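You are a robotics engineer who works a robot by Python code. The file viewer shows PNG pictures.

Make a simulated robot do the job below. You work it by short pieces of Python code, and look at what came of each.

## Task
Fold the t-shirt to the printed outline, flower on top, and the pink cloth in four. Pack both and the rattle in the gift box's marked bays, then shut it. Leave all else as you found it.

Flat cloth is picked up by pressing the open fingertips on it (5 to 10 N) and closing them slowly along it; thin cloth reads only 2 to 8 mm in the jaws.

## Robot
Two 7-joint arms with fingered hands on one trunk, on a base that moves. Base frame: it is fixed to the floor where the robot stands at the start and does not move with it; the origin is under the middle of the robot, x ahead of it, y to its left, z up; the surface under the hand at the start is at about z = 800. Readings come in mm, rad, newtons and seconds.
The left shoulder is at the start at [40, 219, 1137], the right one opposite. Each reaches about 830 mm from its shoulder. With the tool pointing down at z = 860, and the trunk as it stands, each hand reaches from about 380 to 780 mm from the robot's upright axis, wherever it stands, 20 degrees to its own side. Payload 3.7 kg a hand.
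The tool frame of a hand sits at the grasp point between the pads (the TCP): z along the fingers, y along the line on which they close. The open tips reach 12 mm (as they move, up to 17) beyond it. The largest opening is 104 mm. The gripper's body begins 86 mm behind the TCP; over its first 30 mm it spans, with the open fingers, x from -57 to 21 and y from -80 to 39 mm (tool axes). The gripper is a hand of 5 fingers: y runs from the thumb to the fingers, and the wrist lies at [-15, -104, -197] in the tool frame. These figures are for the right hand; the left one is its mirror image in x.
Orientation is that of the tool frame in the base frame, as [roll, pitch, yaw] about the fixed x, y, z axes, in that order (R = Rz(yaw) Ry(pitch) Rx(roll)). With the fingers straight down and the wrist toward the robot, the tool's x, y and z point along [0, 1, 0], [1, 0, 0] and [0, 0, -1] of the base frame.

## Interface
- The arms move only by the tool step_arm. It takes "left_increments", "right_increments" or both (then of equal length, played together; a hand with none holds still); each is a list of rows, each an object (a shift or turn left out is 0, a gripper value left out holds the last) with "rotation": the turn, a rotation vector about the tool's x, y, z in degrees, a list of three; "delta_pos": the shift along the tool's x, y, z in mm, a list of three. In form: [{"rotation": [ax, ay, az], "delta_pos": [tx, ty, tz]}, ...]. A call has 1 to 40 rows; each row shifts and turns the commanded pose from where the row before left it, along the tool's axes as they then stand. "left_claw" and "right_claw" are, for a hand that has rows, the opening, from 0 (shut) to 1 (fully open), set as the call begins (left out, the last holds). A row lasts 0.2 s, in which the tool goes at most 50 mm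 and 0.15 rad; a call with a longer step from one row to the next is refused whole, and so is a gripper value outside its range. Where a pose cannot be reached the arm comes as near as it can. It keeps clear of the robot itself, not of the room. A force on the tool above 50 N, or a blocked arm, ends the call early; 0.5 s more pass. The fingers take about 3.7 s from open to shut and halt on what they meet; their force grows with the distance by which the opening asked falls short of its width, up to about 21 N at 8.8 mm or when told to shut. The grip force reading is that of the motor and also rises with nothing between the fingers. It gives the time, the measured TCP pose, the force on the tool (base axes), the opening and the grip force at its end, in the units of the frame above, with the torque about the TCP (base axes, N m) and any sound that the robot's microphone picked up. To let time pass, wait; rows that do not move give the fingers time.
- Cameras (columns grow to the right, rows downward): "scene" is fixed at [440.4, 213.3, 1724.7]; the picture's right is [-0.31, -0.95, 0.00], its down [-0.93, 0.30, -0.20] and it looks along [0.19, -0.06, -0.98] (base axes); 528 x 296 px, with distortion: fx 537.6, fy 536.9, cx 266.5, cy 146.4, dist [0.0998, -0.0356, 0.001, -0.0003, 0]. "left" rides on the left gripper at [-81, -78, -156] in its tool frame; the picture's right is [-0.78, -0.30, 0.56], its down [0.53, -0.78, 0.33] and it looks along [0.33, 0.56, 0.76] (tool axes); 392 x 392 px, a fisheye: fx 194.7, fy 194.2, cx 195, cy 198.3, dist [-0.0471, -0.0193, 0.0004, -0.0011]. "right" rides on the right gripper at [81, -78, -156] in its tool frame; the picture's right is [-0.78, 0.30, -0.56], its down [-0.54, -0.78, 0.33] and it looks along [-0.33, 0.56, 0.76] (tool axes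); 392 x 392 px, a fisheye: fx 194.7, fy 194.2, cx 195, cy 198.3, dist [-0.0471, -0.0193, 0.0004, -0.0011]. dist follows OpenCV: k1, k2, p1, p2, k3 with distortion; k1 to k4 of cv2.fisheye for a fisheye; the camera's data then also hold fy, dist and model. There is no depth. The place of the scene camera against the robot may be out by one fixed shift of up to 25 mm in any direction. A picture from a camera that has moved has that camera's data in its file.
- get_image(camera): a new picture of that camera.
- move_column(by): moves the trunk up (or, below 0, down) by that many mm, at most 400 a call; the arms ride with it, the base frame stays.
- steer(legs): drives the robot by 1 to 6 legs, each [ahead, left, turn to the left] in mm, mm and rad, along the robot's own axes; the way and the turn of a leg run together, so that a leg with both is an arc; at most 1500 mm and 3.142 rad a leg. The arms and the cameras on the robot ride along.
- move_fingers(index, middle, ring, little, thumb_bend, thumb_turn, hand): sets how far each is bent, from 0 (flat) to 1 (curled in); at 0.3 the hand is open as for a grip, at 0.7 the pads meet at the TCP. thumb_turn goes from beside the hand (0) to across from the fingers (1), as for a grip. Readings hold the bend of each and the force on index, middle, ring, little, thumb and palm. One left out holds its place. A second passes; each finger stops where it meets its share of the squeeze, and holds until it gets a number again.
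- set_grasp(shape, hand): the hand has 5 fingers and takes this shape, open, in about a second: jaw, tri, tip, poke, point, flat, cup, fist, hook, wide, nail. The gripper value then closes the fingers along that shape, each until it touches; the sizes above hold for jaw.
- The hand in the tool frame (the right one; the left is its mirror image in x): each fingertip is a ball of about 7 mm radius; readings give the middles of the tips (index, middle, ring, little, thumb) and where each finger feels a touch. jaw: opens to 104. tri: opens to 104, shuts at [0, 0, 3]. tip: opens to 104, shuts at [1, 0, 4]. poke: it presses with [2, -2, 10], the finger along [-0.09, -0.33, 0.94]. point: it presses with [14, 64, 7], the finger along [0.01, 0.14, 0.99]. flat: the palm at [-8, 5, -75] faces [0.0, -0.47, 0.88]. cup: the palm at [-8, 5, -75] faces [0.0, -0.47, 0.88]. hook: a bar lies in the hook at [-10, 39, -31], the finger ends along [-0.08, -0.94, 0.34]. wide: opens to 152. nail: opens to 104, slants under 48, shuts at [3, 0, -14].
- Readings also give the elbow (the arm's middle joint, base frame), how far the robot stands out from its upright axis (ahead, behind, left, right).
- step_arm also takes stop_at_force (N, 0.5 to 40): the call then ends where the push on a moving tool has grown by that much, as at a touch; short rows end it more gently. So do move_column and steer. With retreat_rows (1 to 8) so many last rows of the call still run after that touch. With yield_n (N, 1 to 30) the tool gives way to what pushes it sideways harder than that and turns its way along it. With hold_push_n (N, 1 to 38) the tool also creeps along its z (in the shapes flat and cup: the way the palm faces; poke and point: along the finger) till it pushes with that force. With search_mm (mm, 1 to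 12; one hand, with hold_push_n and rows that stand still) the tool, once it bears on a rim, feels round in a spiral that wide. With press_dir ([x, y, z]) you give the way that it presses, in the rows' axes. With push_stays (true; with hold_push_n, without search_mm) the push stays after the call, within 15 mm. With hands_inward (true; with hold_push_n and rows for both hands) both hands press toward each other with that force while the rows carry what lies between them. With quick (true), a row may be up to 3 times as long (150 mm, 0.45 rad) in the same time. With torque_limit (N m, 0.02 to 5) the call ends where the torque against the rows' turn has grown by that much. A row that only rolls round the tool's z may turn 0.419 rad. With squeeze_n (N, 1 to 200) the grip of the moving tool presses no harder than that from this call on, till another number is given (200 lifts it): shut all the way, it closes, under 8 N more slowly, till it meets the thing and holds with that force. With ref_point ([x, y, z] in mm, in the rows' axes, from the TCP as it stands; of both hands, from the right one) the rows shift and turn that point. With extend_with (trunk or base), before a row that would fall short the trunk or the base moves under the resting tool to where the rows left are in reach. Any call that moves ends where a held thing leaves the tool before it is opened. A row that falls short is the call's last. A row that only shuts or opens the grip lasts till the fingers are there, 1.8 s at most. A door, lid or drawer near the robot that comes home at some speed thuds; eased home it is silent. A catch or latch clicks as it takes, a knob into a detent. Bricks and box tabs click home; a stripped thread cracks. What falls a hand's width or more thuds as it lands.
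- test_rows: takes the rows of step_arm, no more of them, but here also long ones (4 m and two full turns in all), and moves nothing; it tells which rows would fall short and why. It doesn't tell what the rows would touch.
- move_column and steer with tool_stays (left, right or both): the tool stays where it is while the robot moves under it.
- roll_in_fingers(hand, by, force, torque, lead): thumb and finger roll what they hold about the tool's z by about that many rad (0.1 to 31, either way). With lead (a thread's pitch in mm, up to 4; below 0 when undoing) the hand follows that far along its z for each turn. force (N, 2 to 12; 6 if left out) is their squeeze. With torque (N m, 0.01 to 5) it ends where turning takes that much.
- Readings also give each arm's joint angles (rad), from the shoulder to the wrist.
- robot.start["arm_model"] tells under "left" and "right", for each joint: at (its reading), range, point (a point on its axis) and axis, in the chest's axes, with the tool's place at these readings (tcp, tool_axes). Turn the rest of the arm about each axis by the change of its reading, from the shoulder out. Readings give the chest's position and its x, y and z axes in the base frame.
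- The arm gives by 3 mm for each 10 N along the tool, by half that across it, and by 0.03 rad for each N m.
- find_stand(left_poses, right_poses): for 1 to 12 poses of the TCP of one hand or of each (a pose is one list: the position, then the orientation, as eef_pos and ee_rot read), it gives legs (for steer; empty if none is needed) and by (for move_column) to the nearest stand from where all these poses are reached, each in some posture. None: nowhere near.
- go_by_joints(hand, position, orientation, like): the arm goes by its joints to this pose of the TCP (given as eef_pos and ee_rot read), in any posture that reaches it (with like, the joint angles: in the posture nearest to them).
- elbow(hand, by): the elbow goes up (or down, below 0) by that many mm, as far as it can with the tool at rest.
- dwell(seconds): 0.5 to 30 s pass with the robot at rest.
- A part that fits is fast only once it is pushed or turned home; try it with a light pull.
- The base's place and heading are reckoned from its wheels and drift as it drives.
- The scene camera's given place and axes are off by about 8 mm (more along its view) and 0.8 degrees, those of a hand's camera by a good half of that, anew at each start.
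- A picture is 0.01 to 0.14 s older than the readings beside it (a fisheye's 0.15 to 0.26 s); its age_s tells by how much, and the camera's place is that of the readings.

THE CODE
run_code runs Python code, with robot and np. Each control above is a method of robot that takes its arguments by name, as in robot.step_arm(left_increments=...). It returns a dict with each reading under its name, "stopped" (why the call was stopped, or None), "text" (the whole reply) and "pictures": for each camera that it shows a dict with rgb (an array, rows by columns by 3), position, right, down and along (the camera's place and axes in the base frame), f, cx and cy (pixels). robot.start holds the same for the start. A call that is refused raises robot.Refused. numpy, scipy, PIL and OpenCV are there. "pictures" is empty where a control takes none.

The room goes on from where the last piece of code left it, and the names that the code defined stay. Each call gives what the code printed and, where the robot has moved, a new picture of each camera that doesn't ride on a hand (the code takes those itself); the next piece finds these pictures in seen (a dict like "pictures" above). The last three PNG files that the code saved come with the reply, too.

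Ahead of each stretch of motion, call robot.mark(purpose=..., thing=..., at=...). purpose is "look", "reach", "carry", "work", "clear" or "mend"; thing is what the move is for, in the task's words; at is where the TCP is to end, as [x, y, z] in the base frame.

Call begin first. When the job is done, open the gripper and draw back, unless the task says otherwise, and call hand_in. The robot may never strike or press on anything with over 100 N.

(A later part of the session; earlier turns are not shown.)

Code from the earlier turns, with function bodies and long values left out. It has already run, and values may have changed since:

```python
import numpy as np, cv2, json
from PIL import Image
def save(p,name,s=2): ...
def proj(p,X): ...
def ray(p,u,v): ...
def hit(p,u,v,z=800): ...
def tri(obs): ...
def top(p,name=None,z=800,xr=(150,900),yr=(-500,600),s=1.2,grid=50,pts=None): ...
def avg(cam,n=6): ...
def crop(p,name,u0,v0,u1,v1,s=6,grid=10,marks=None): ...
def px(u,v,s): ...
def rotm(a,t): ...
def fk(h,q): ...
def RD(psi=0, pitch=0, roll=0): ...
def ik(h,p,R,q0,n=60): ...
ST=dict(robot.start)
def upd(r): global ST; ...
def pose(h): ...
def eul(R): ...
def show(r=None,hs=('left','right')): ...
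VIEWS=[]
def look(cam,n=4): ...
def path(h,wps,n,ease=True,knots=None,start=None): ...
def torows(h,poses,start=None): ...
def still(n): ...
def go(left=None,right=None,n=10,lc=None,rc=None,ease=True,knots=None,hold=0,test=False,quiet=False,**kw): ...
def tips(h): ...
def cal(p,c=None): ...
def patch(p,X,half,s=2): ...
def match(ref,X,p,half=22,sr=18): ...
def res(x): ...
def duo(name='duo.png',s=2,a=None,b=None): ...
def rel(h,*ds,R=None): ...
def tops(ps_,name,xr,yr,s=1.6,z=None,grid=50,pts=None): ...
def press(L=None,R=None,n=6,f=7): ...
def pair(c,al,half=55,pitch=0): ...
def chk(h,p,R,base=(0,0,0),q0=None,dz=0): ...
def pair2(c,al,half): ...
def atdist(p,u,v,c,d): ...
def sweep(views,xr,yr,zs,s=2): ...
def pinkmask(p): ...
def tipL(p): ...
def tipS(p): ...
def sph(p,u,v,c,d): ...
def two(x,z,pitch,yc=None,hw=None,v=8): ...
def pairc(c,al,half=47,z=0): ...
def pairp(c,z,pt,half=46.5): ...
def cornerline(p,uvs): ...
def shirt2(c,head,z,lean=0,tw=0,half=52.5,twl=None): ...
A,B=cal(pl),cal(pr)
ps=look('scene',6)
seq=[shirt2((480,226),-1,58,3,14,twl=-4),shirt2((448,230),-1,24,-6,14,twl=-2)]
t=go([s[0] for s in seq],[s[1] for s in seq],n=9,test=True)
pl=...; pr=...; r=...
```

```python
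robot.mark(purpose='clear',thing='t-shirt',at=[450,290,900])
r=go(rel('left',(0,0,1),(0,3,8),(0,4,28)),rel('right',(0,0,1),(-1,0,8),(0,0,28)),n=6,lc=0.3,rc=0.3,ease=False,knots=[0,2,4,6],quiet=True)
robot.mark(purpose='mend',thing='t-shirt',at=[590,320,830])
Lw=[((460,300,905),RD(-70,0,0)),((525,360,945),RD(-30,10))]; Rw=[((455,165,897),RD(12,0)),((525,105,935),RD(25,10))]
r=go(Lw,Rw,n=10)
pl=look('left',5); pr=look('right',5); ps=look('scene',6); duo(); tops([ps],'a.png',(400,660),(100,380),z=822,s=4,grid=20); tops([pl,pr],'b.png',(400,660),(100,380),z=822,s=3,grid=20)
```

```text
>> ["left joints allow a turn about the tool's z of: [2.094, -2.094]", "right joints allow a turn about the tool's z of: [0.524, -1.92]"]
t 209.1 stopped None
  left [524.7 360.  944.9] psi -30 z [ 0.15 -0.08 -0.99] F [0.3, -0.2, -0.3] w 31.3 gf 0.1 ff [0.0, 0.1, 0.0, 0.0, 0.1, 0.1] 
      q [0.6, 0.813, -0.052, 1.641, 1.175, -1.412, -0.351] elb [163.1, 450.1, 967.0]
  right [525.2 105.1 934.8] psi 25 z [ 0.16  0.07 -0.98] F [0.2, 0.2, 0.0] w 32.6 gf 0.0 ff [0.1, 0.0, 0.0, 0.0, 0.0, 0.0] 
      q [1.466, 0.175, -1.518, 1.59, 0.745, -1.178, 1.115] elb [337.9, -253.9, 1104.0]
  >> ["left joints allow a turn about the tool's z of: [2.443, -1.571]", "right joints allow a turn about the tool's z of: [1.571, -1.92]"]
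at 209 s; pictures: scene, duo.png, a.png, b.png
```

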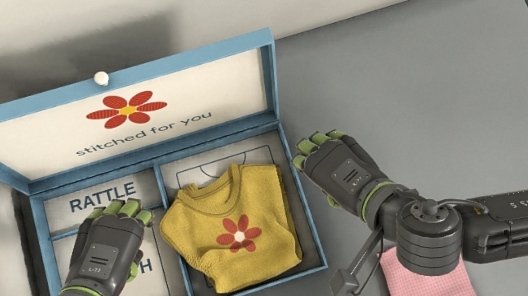

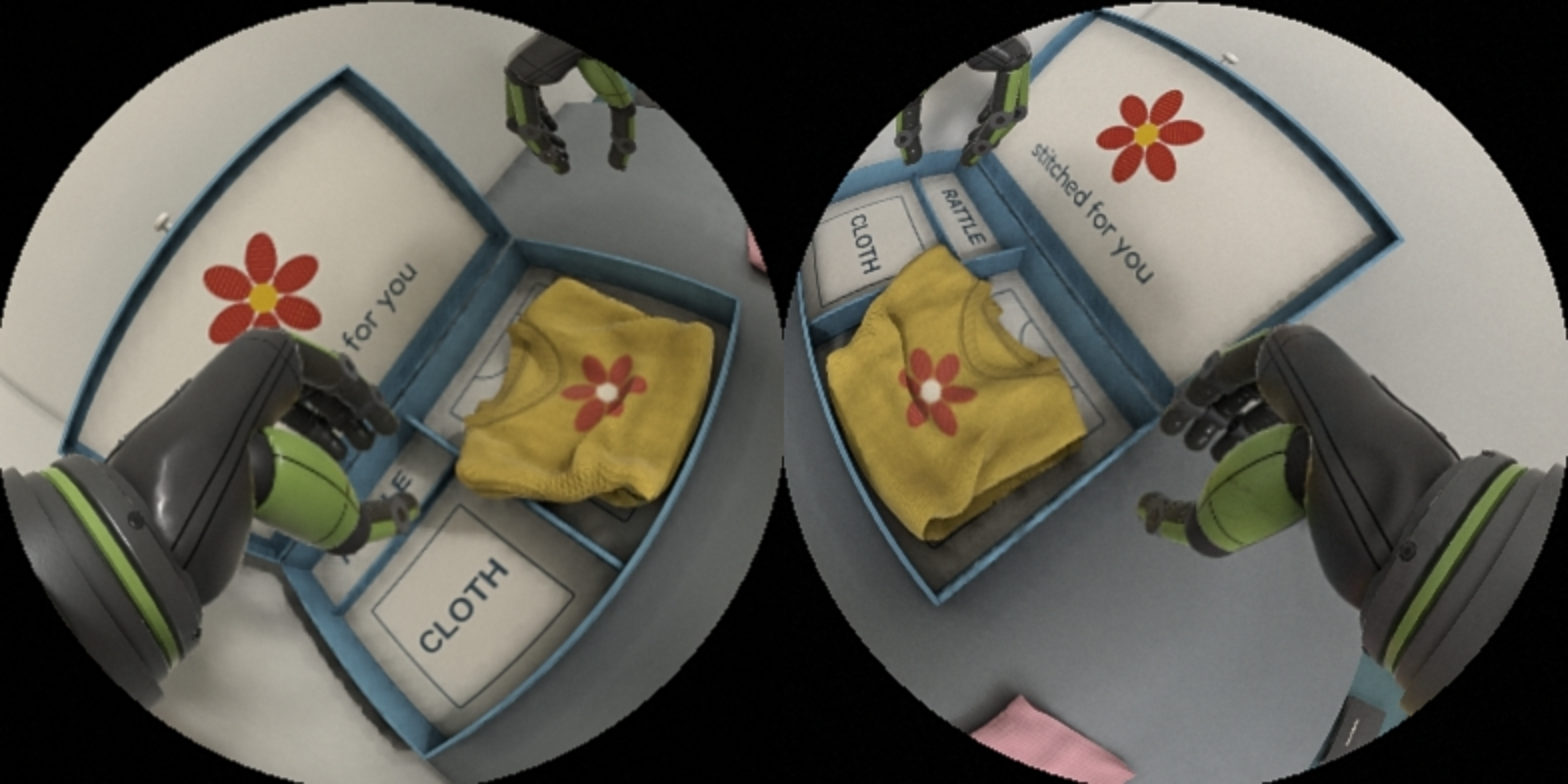

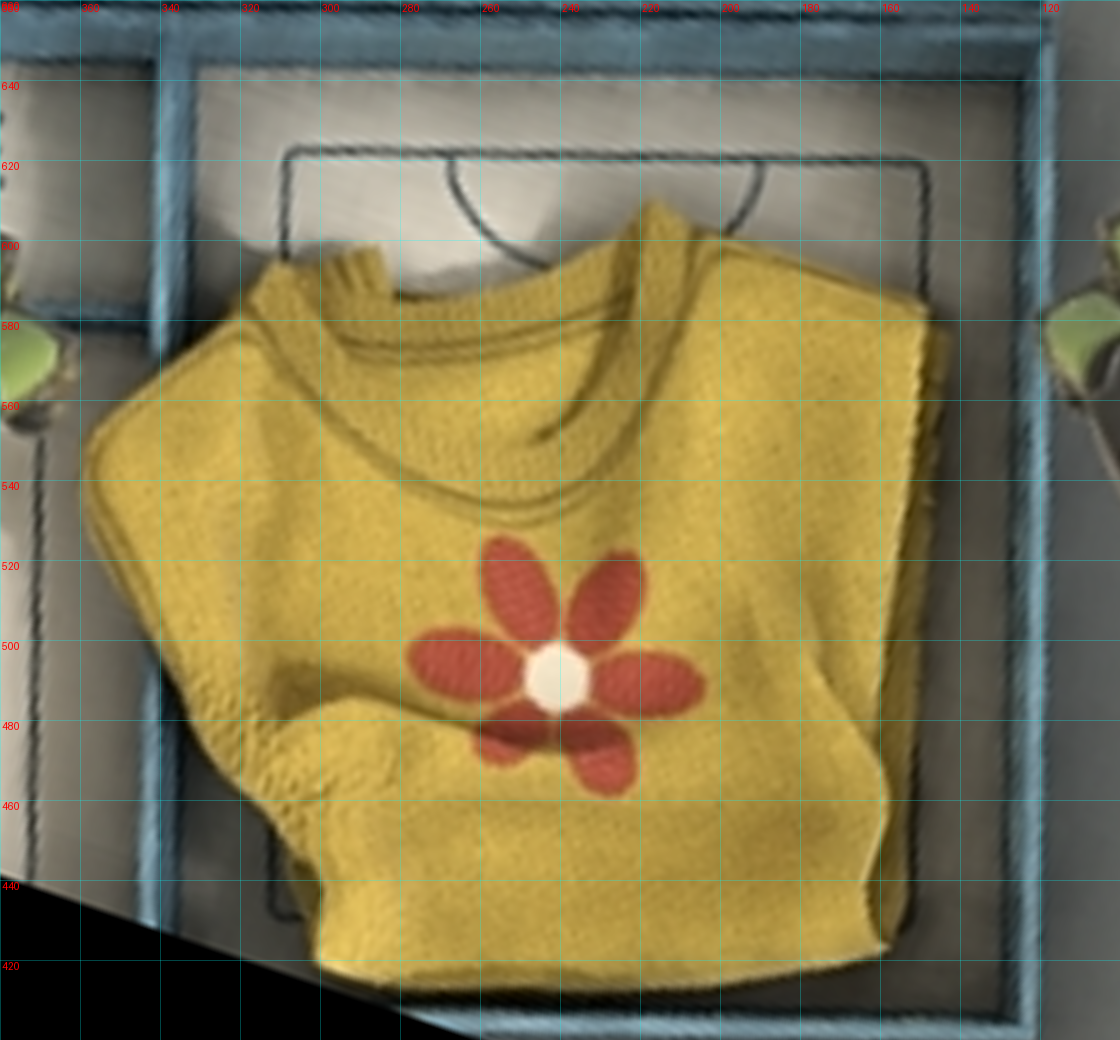

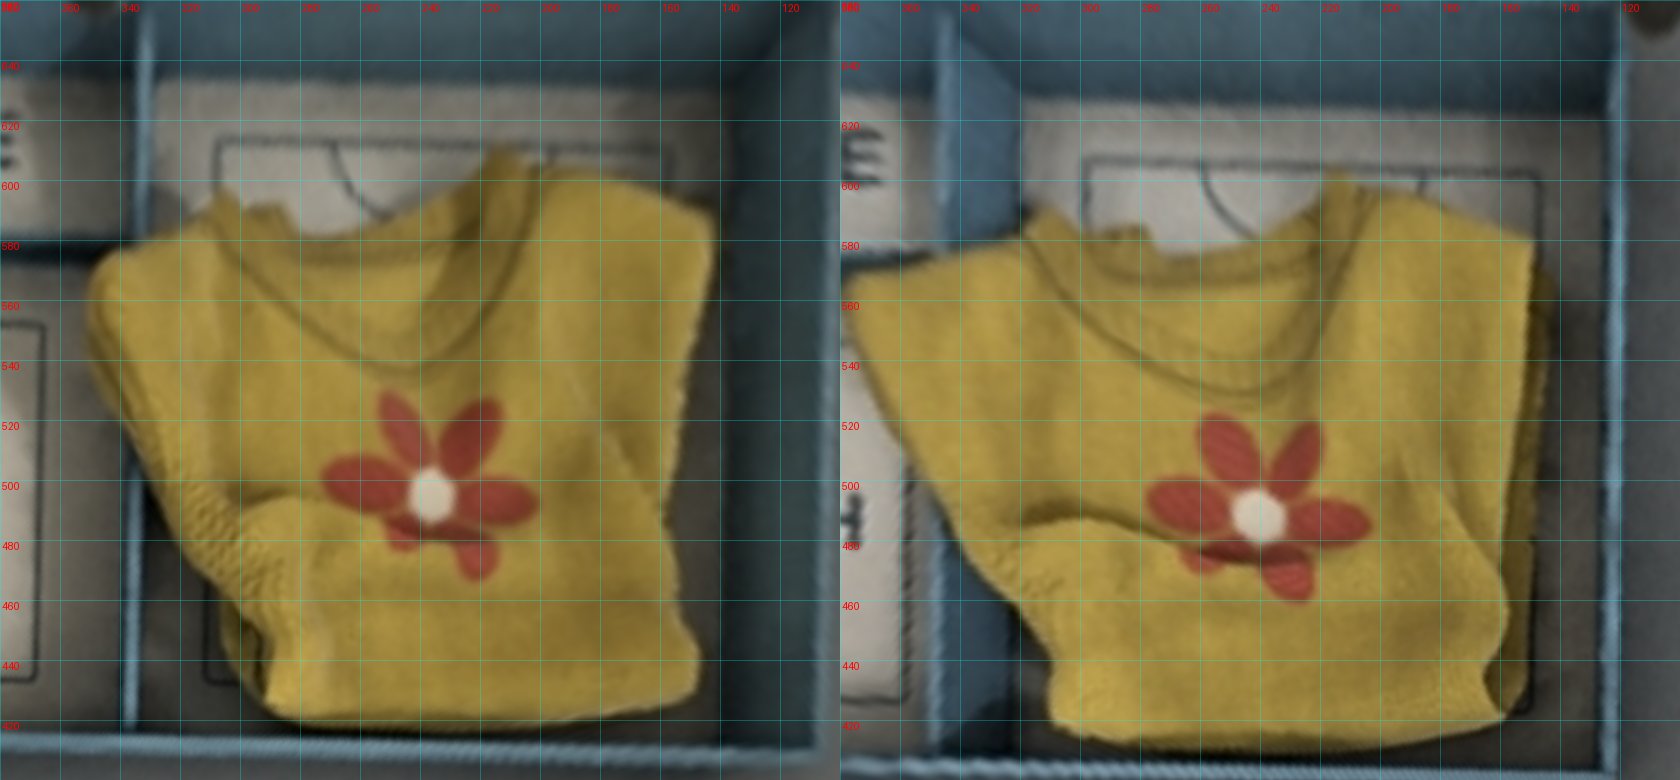

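```python
pl=look('left',10); pr=look('right',10); ps=look('scene',10)
crop(pl,'a.png',220,130,365,265,s=9); crop(pr,'b.png',15,115,160,275,s=8); crop(ps,'c.png',150,150,310,296,s=8)
```

```text
at 209 s; pictures: a.png, b.png, c.png
```

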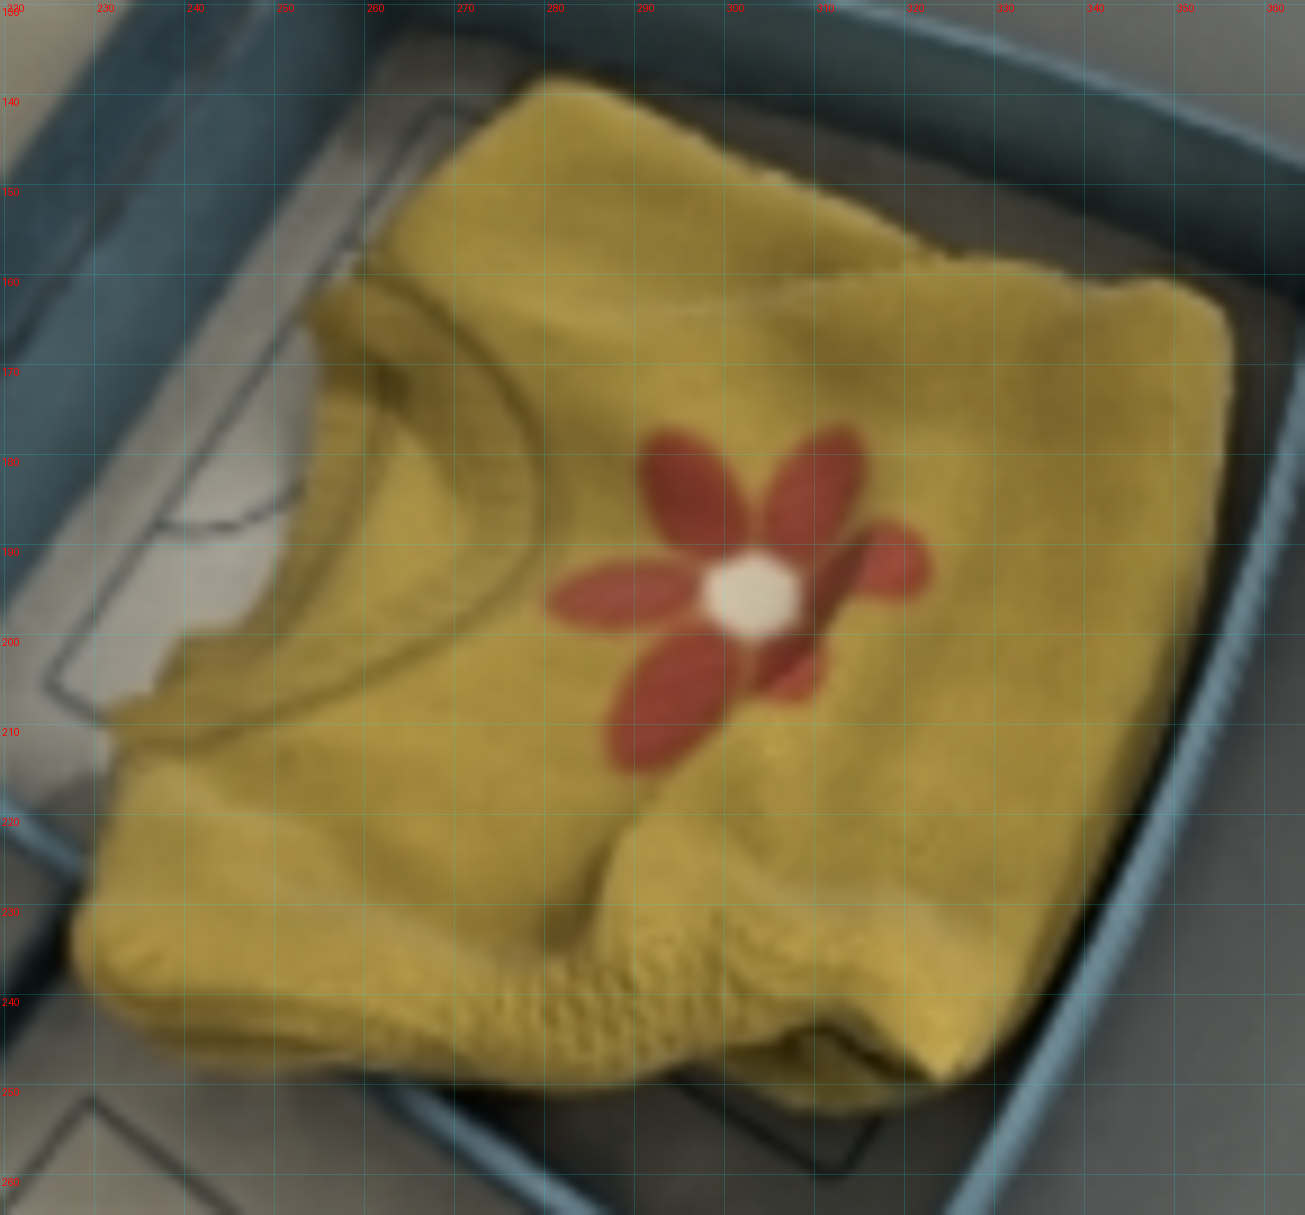

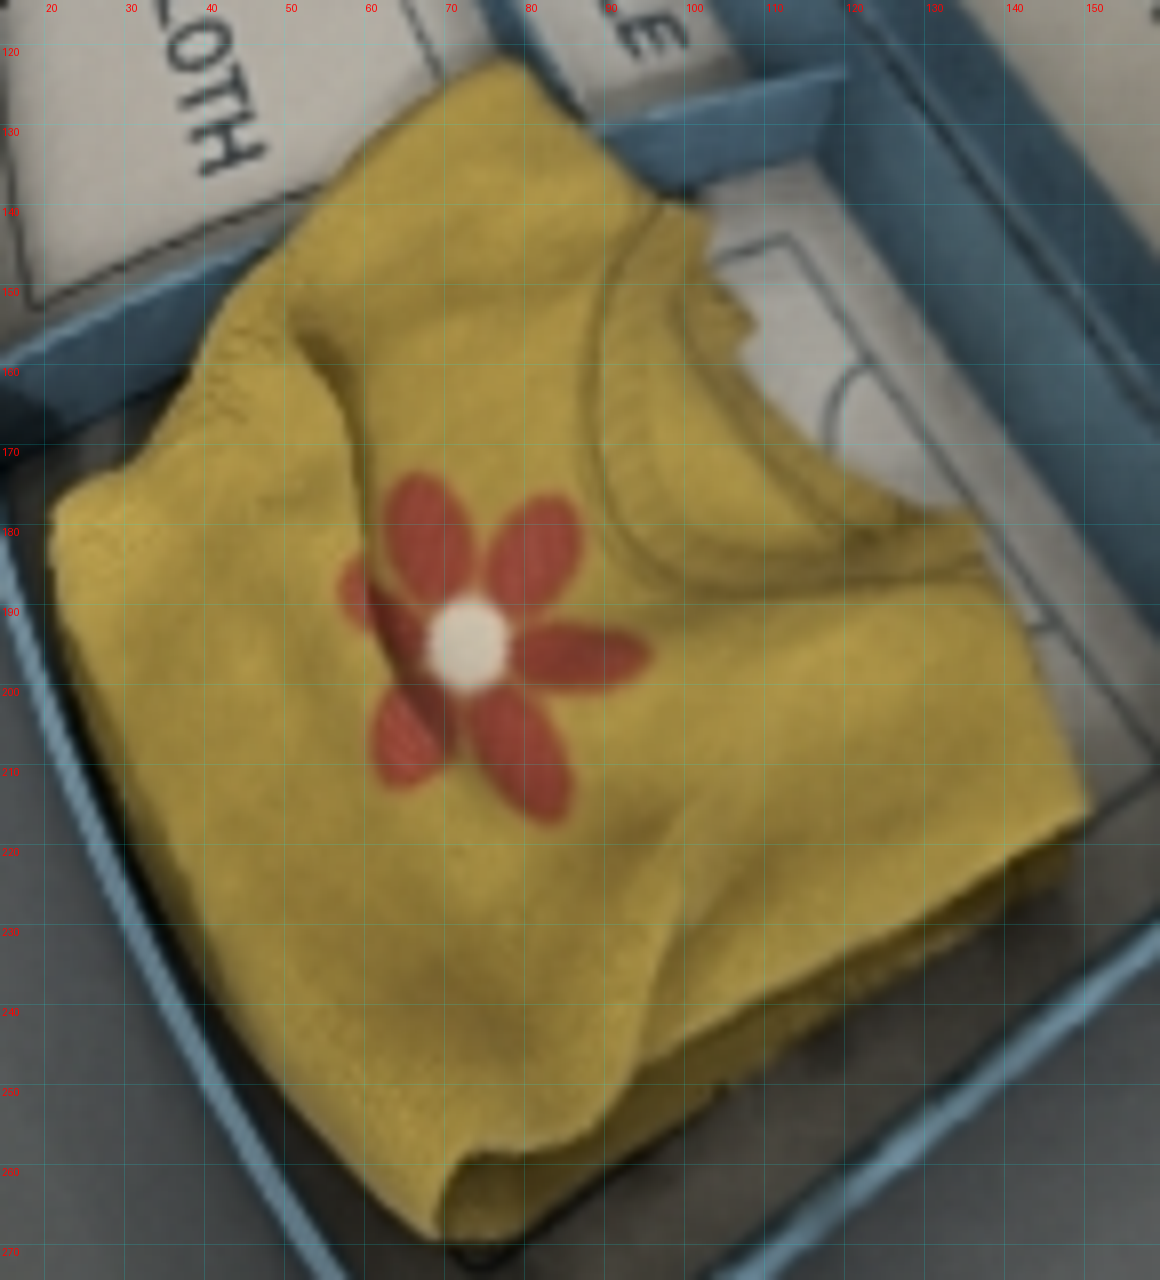

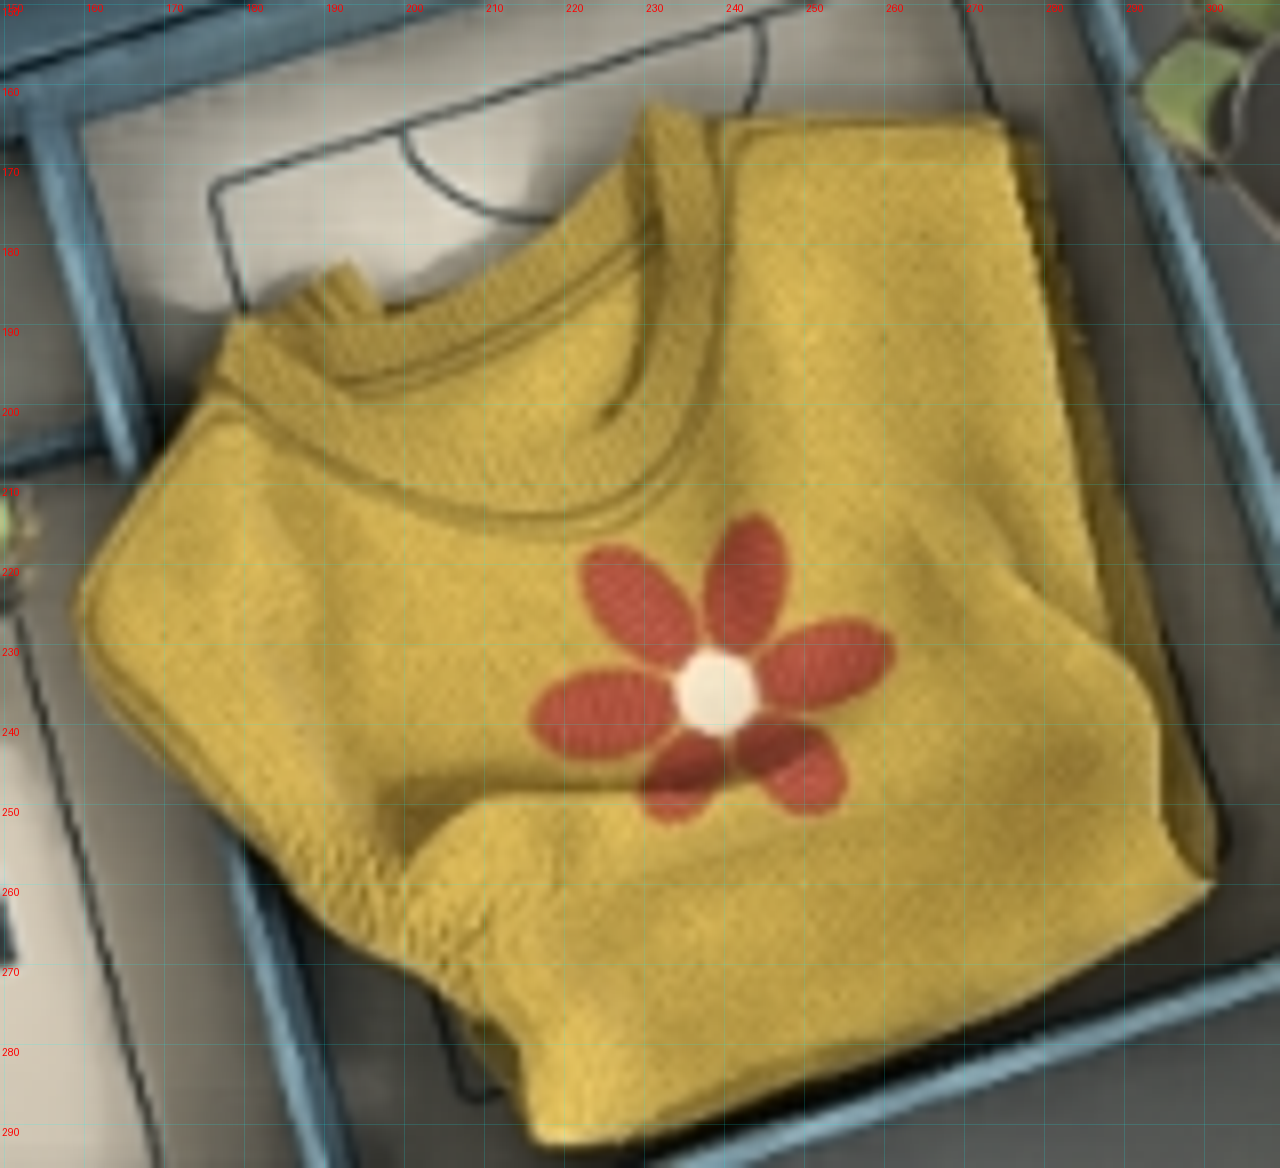

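```python
A,B,S_=cal(pl),cal(pr),cal(ps)
pts={'collarL':[(A,231.5,209),(B,103,140.5),(S_,178.5,189)],'collarR':[(A,253.5,164.5),(B,136,178.5),(S_,230.5,162)],'seamL':[(A,232,213),(B,97,139.5),(S_,176,196.5)],'seamR':[(A,259,159),(B,138,187),(S_,239,164)],
'shoulderR':[(A,279.5,138.5),(B,151,215.5),(S_,275,164)],'bulgeL':[(A,227.5,233),(B,77,121.5),(S_,159,224)],'hemtab':[(A,239.5,200),(B,109,155),(S_,193,182)],'flower':[(A,303,195.7),(B,73,195),(S_,239,236)],
'foldL':[(A,325,249.5),(B,21,178),(S_,217,292.5)],'foldR':[(A,354,163),(B,69,269),(S_,301,260)],'neck':[(A,279,186),(B,91,180),(S_,221,214)],'outlineFL':[(A,224.5,206),(B,113,143.5),(S_,175.7,172.8)],'hemR':[(B,148,224),(S_,279.5,166)]}
for n,o in pts.items():
    X,e=tri(o); print(n,X.round(0),e)
import os; print(os.cpu_count())
import shutil; print([ (c,shutil.which(c)) for c in ('gcc','cc','g++','clang')])
try:
    import numba; print(numba.__version__)
except Exception as e: print(e)
```

```text
collarL [592. 310. 826.] [array([-0.6,  1.5]), array([ 1.7, -0.2]), array([1.2, 1.1])]
collarR [610. 216. 819.] [array([0.3, 1.3]), array([ 2. , -0.6]), array([0.6, 1. ])]
seamL [582. 316. 829.] [array([0.3, 2.3]), array([ 2.1, -1.2]), array([1.7, 0.6])]
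seamR [602. 203. 820.] [array([1.2, 1.7]), array([ 1.9, -1.8]), array([1.2, 0.3])]
shoulderR [583. 148. 825.] [array([1.2, 1.1]), array([ 2.2, -0.9]), array([-0.2,  0.6])]
bulgeL [545. 347. 858.] [array([0.4, 3.8]), array([ 2.3, -1.8]), array([ 2.9, -0.2])]
hemtab [599. 286. 810.] [array([0.6, 1.6]), array([ 2.1, -0.8]), array([0.7, 0.9])]
flower [490. 240. 827.] [array([1.4, 1.5]), array([ 1.8, -1.7]), array([0.8, 0.1])]
foldL [420. 296. 843.] [array([1.3, 2.1]), array([ 1.2, -1.6]), array([ 1.3, -0.6])]
foldR [425. 158. 836.] [array([3. , 1.3]), array([ 2.1, -2.8]), array([ 0.2, -0.9])]
neck [529. 249. 834.] [array([0.2, 4.7]), array([ 2.5, -4.5]), array([5.7, 0.2])]
outlineFL [624. 309. 808.] [array([-0.2,  1.4]), array([ 1.6, -0.3]), array([1. , 0.9])]
hemR [582. 141. 798.] [array([0.6, 0.5]), array([-0.7,  0.4])]
2
[('gcc', None), ('cc', None), ('g++', None), ('clang', None)]
No module named 'numba'
at 209 s; pictures: none, as the robot has not moved
```

```python
def enh(p,name,xr,yr,z,s=10):
    im=top(cal(p),None,z=z,xr=xr,yr=yr,s=s).astype(np.float32); g=cv2.GaussianBlur(im,(0,0),s*1.5); im=np.clip((im+(im-g)*1.5-60)*1.6,0,255).astype(np.uint8); return im
ps=look('scene',16)
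ims=[enh(p,None,(540,630),(240,340),812,s=6) for p in (ps,pl,pr)]
Image.fromarray(np.hstack(ims)).save('a.png')
v=[v for v in VIEWS if v['cam']=='scene' and 201<v['t']<203][-1]
Image.fromarray(np.hstack([enh(v,None,(570,660),(230,330),812,s=6),enh(ps,None,(530,620),(125,225),812,s=6),enh(pr,None,(530,620),(125,225),812,s=6)])).save('b.png')
```

```text
at 209 s; pictures: a.png, b.png
```

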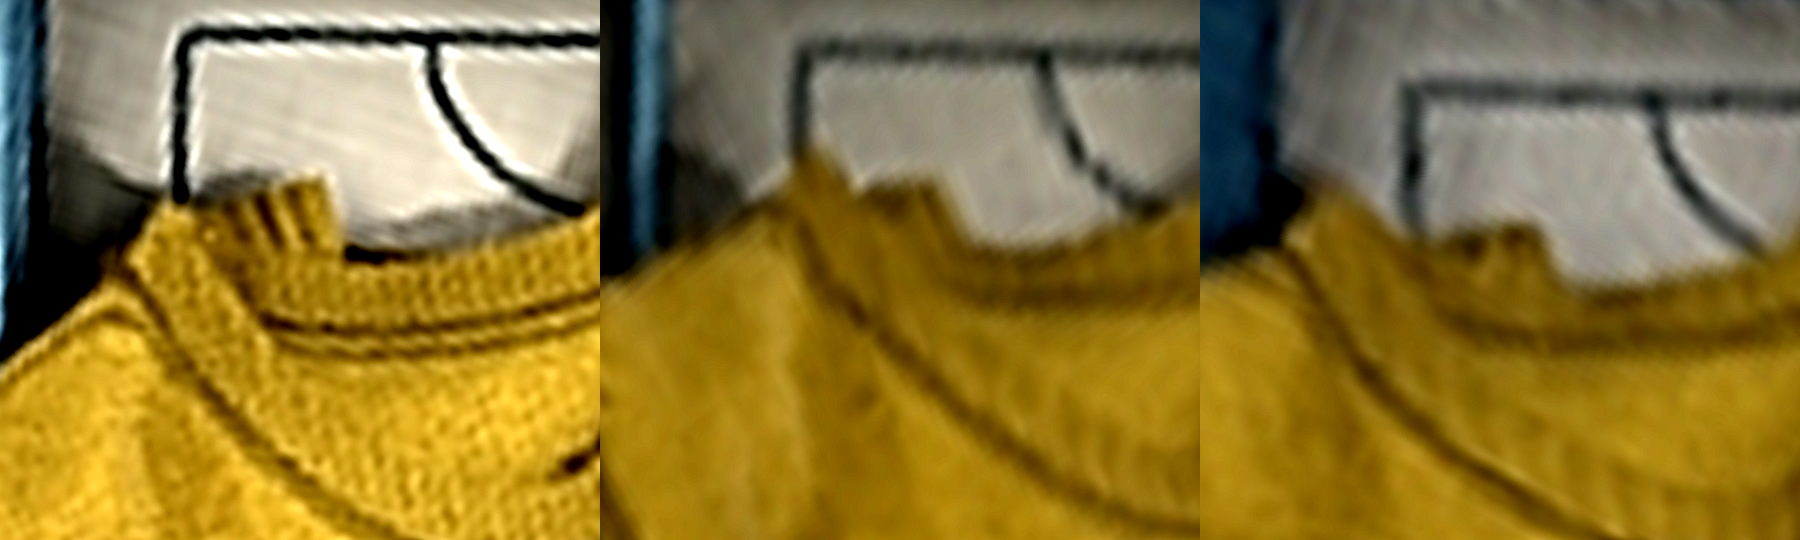

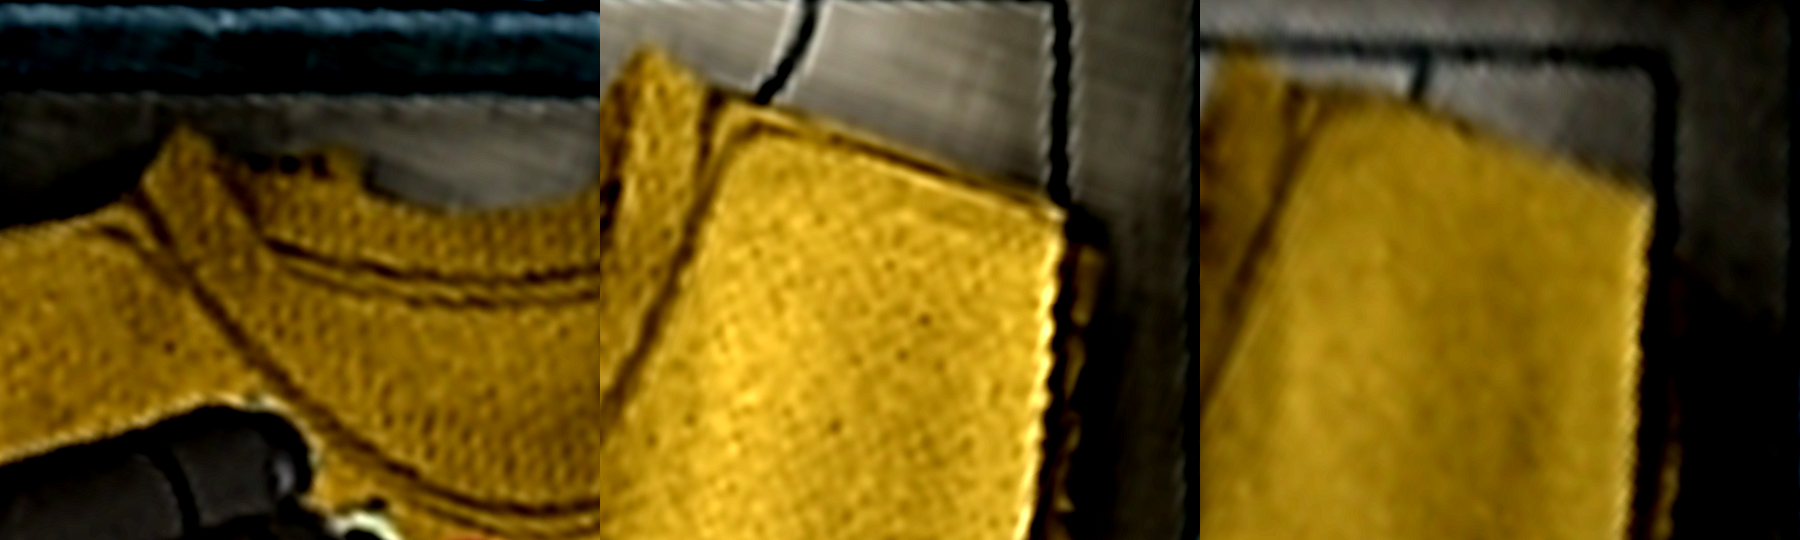

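```python
import inspect
ps=look('scene',6); pl=look('left',4); pr=look('right',4)
from PIL import Image
Image.fromarray(ps['rgb'].astype(np.uint8)).resize((1584,888),Image.BICUBIC).save('s.png')
duo()
print(pose('left'),pose('right'))
print(ST.keys())
```

```text
(array([524.7, 360. , 944.9]), array([[ 0.50103274,  0.85237421,  0.14974778],
       [ 0.86541908, -0.49426965, -0.08214209],
       [ 0.00399999,  0.17075046, -0.98530619]])) (array([525.2, 105.1, 934.8]), array([[-0.42068474,  0.89280086,  0.161031  ],
       [ 0.90719808,  0.41478306,  0.07033253],
       [-0.00399999,  0.17567484, -0.98444012]]))
dict_keys(['stopped', 'text', 'time', 'left_eef_pos', 'left_ee_rot', 'left_contact_force', 'left_wrist_torque', 'left_grip_width', 'left_gripper_force', 'left_shape', 'left_bend', 'left_finger forces', 'left_fingertips', 'left_joint angles', 'left_elbow', 'right_eef_pos', 'right_ee_rot', 'right_contact_force', 'right_wrist_torque', 'right_grip_width', 'right_gripper_force', 'right_shape', 'right_bend', 'right_finger forces', 'right_fingertips', 'right_joint angles', 'right_elbow', 'trunk travel left (down, up)', 'robot x, y, heading', 'stands out', 'chest position', 'chest axes', 'pictures', 'arm_model', "left joints allow a turn about the tool's z of", "right joints allow a turn about the tool's z of", 'left_mean force', 'right_mean force', 'right_touch', 'left_touch'])
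at 209 s; pictures: s.png, duo.png
```

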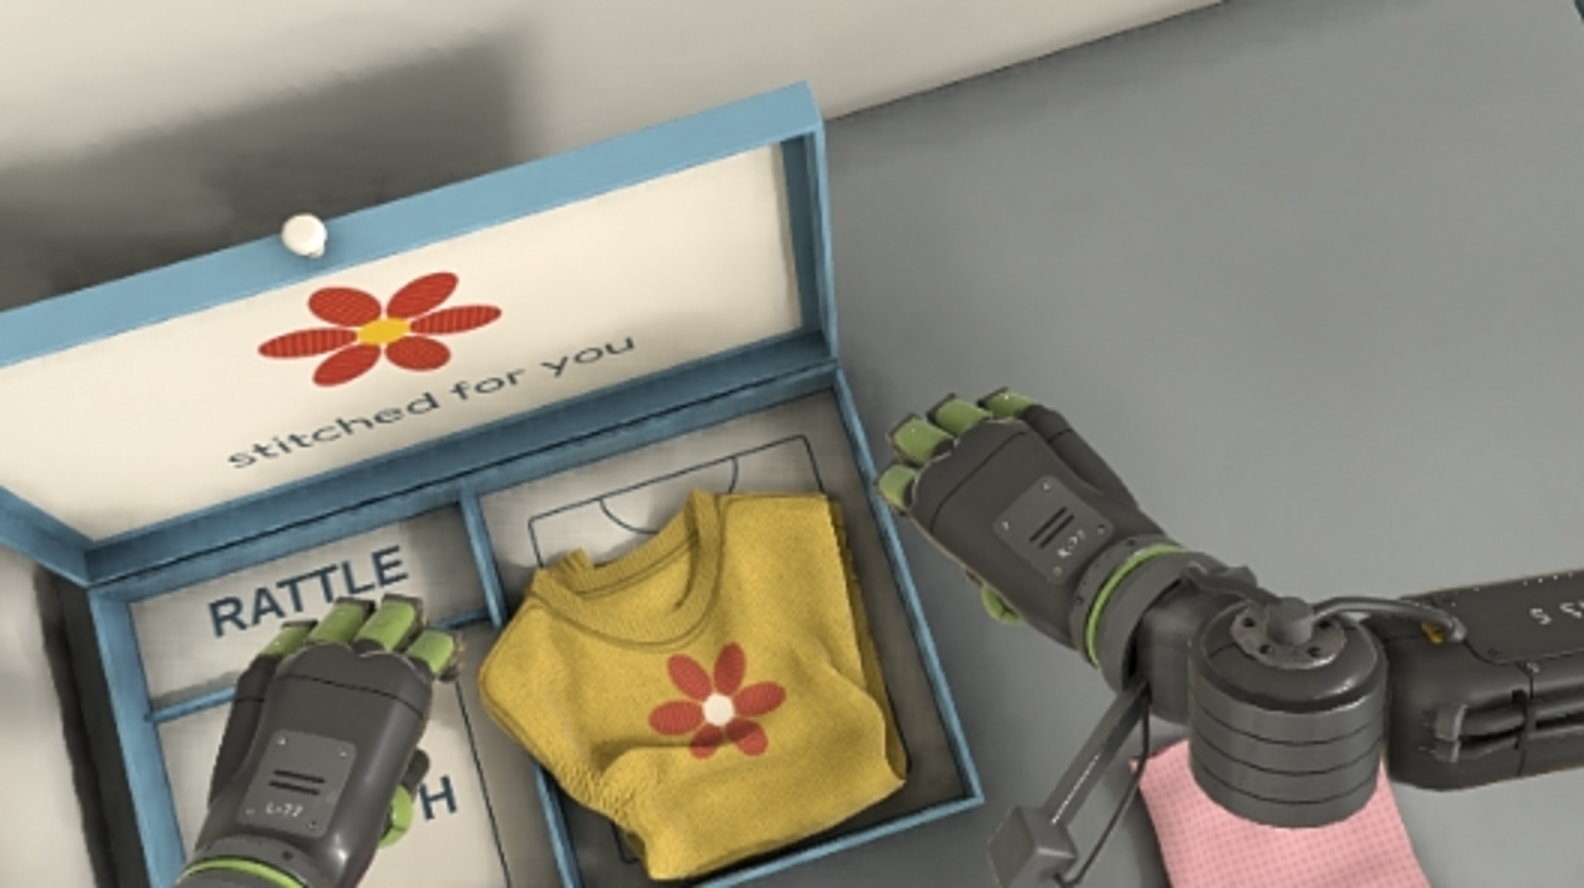

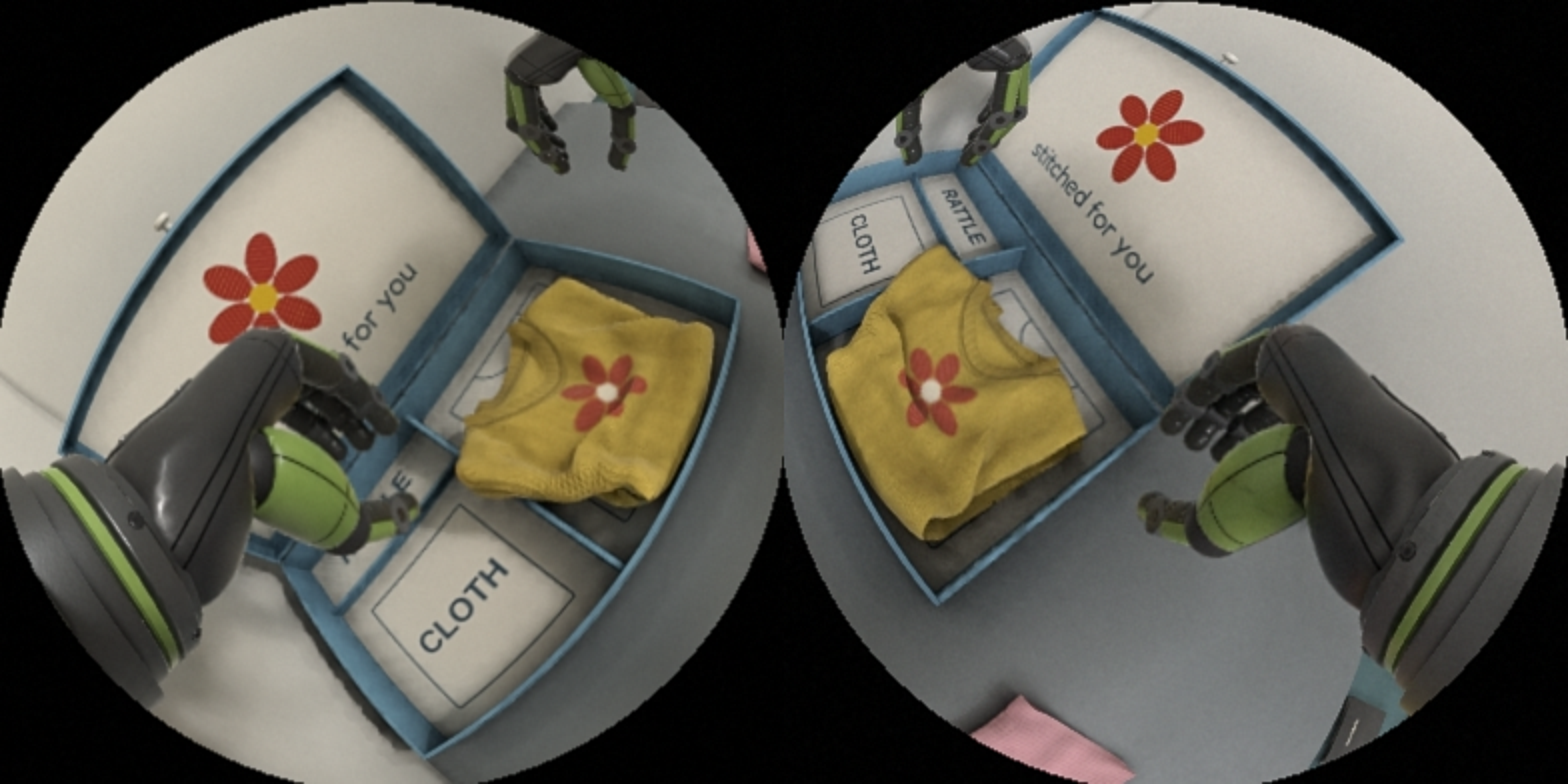

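```python
ps=look('scene',12); pl=look('left',10); pr=look('right',10)
crop(ps,'c1.png',145,135,330,296,s=6,grid=0 or 20)
crop(pl,'c2.png',215,120,375,275,s=7,grid=20)
crop(pr,'c3.png',10,110,170,290,s=7,grid=20)
print(ST['left_joint angles'],ST['right_joint angles'],ST['left_elbow'],ST['right_elbow'],ST['chest position'],ST['trunk travel left (down, up)'])
```

```text
[0.6, 0.813, -0.052, 1.641, 1.175, -1.412, -0.351] [1.466, 0.175, -1.518, 1.59, 0.745, -1.178, 1.115] [163.1, 450.1, 967.0] [337.9, -253.9, 1104.0] [-13.6, 2.7, 1135.5] [-373.0, 98.0]
at 209 s; pictures: c1.png, c2.png, c3.png
```

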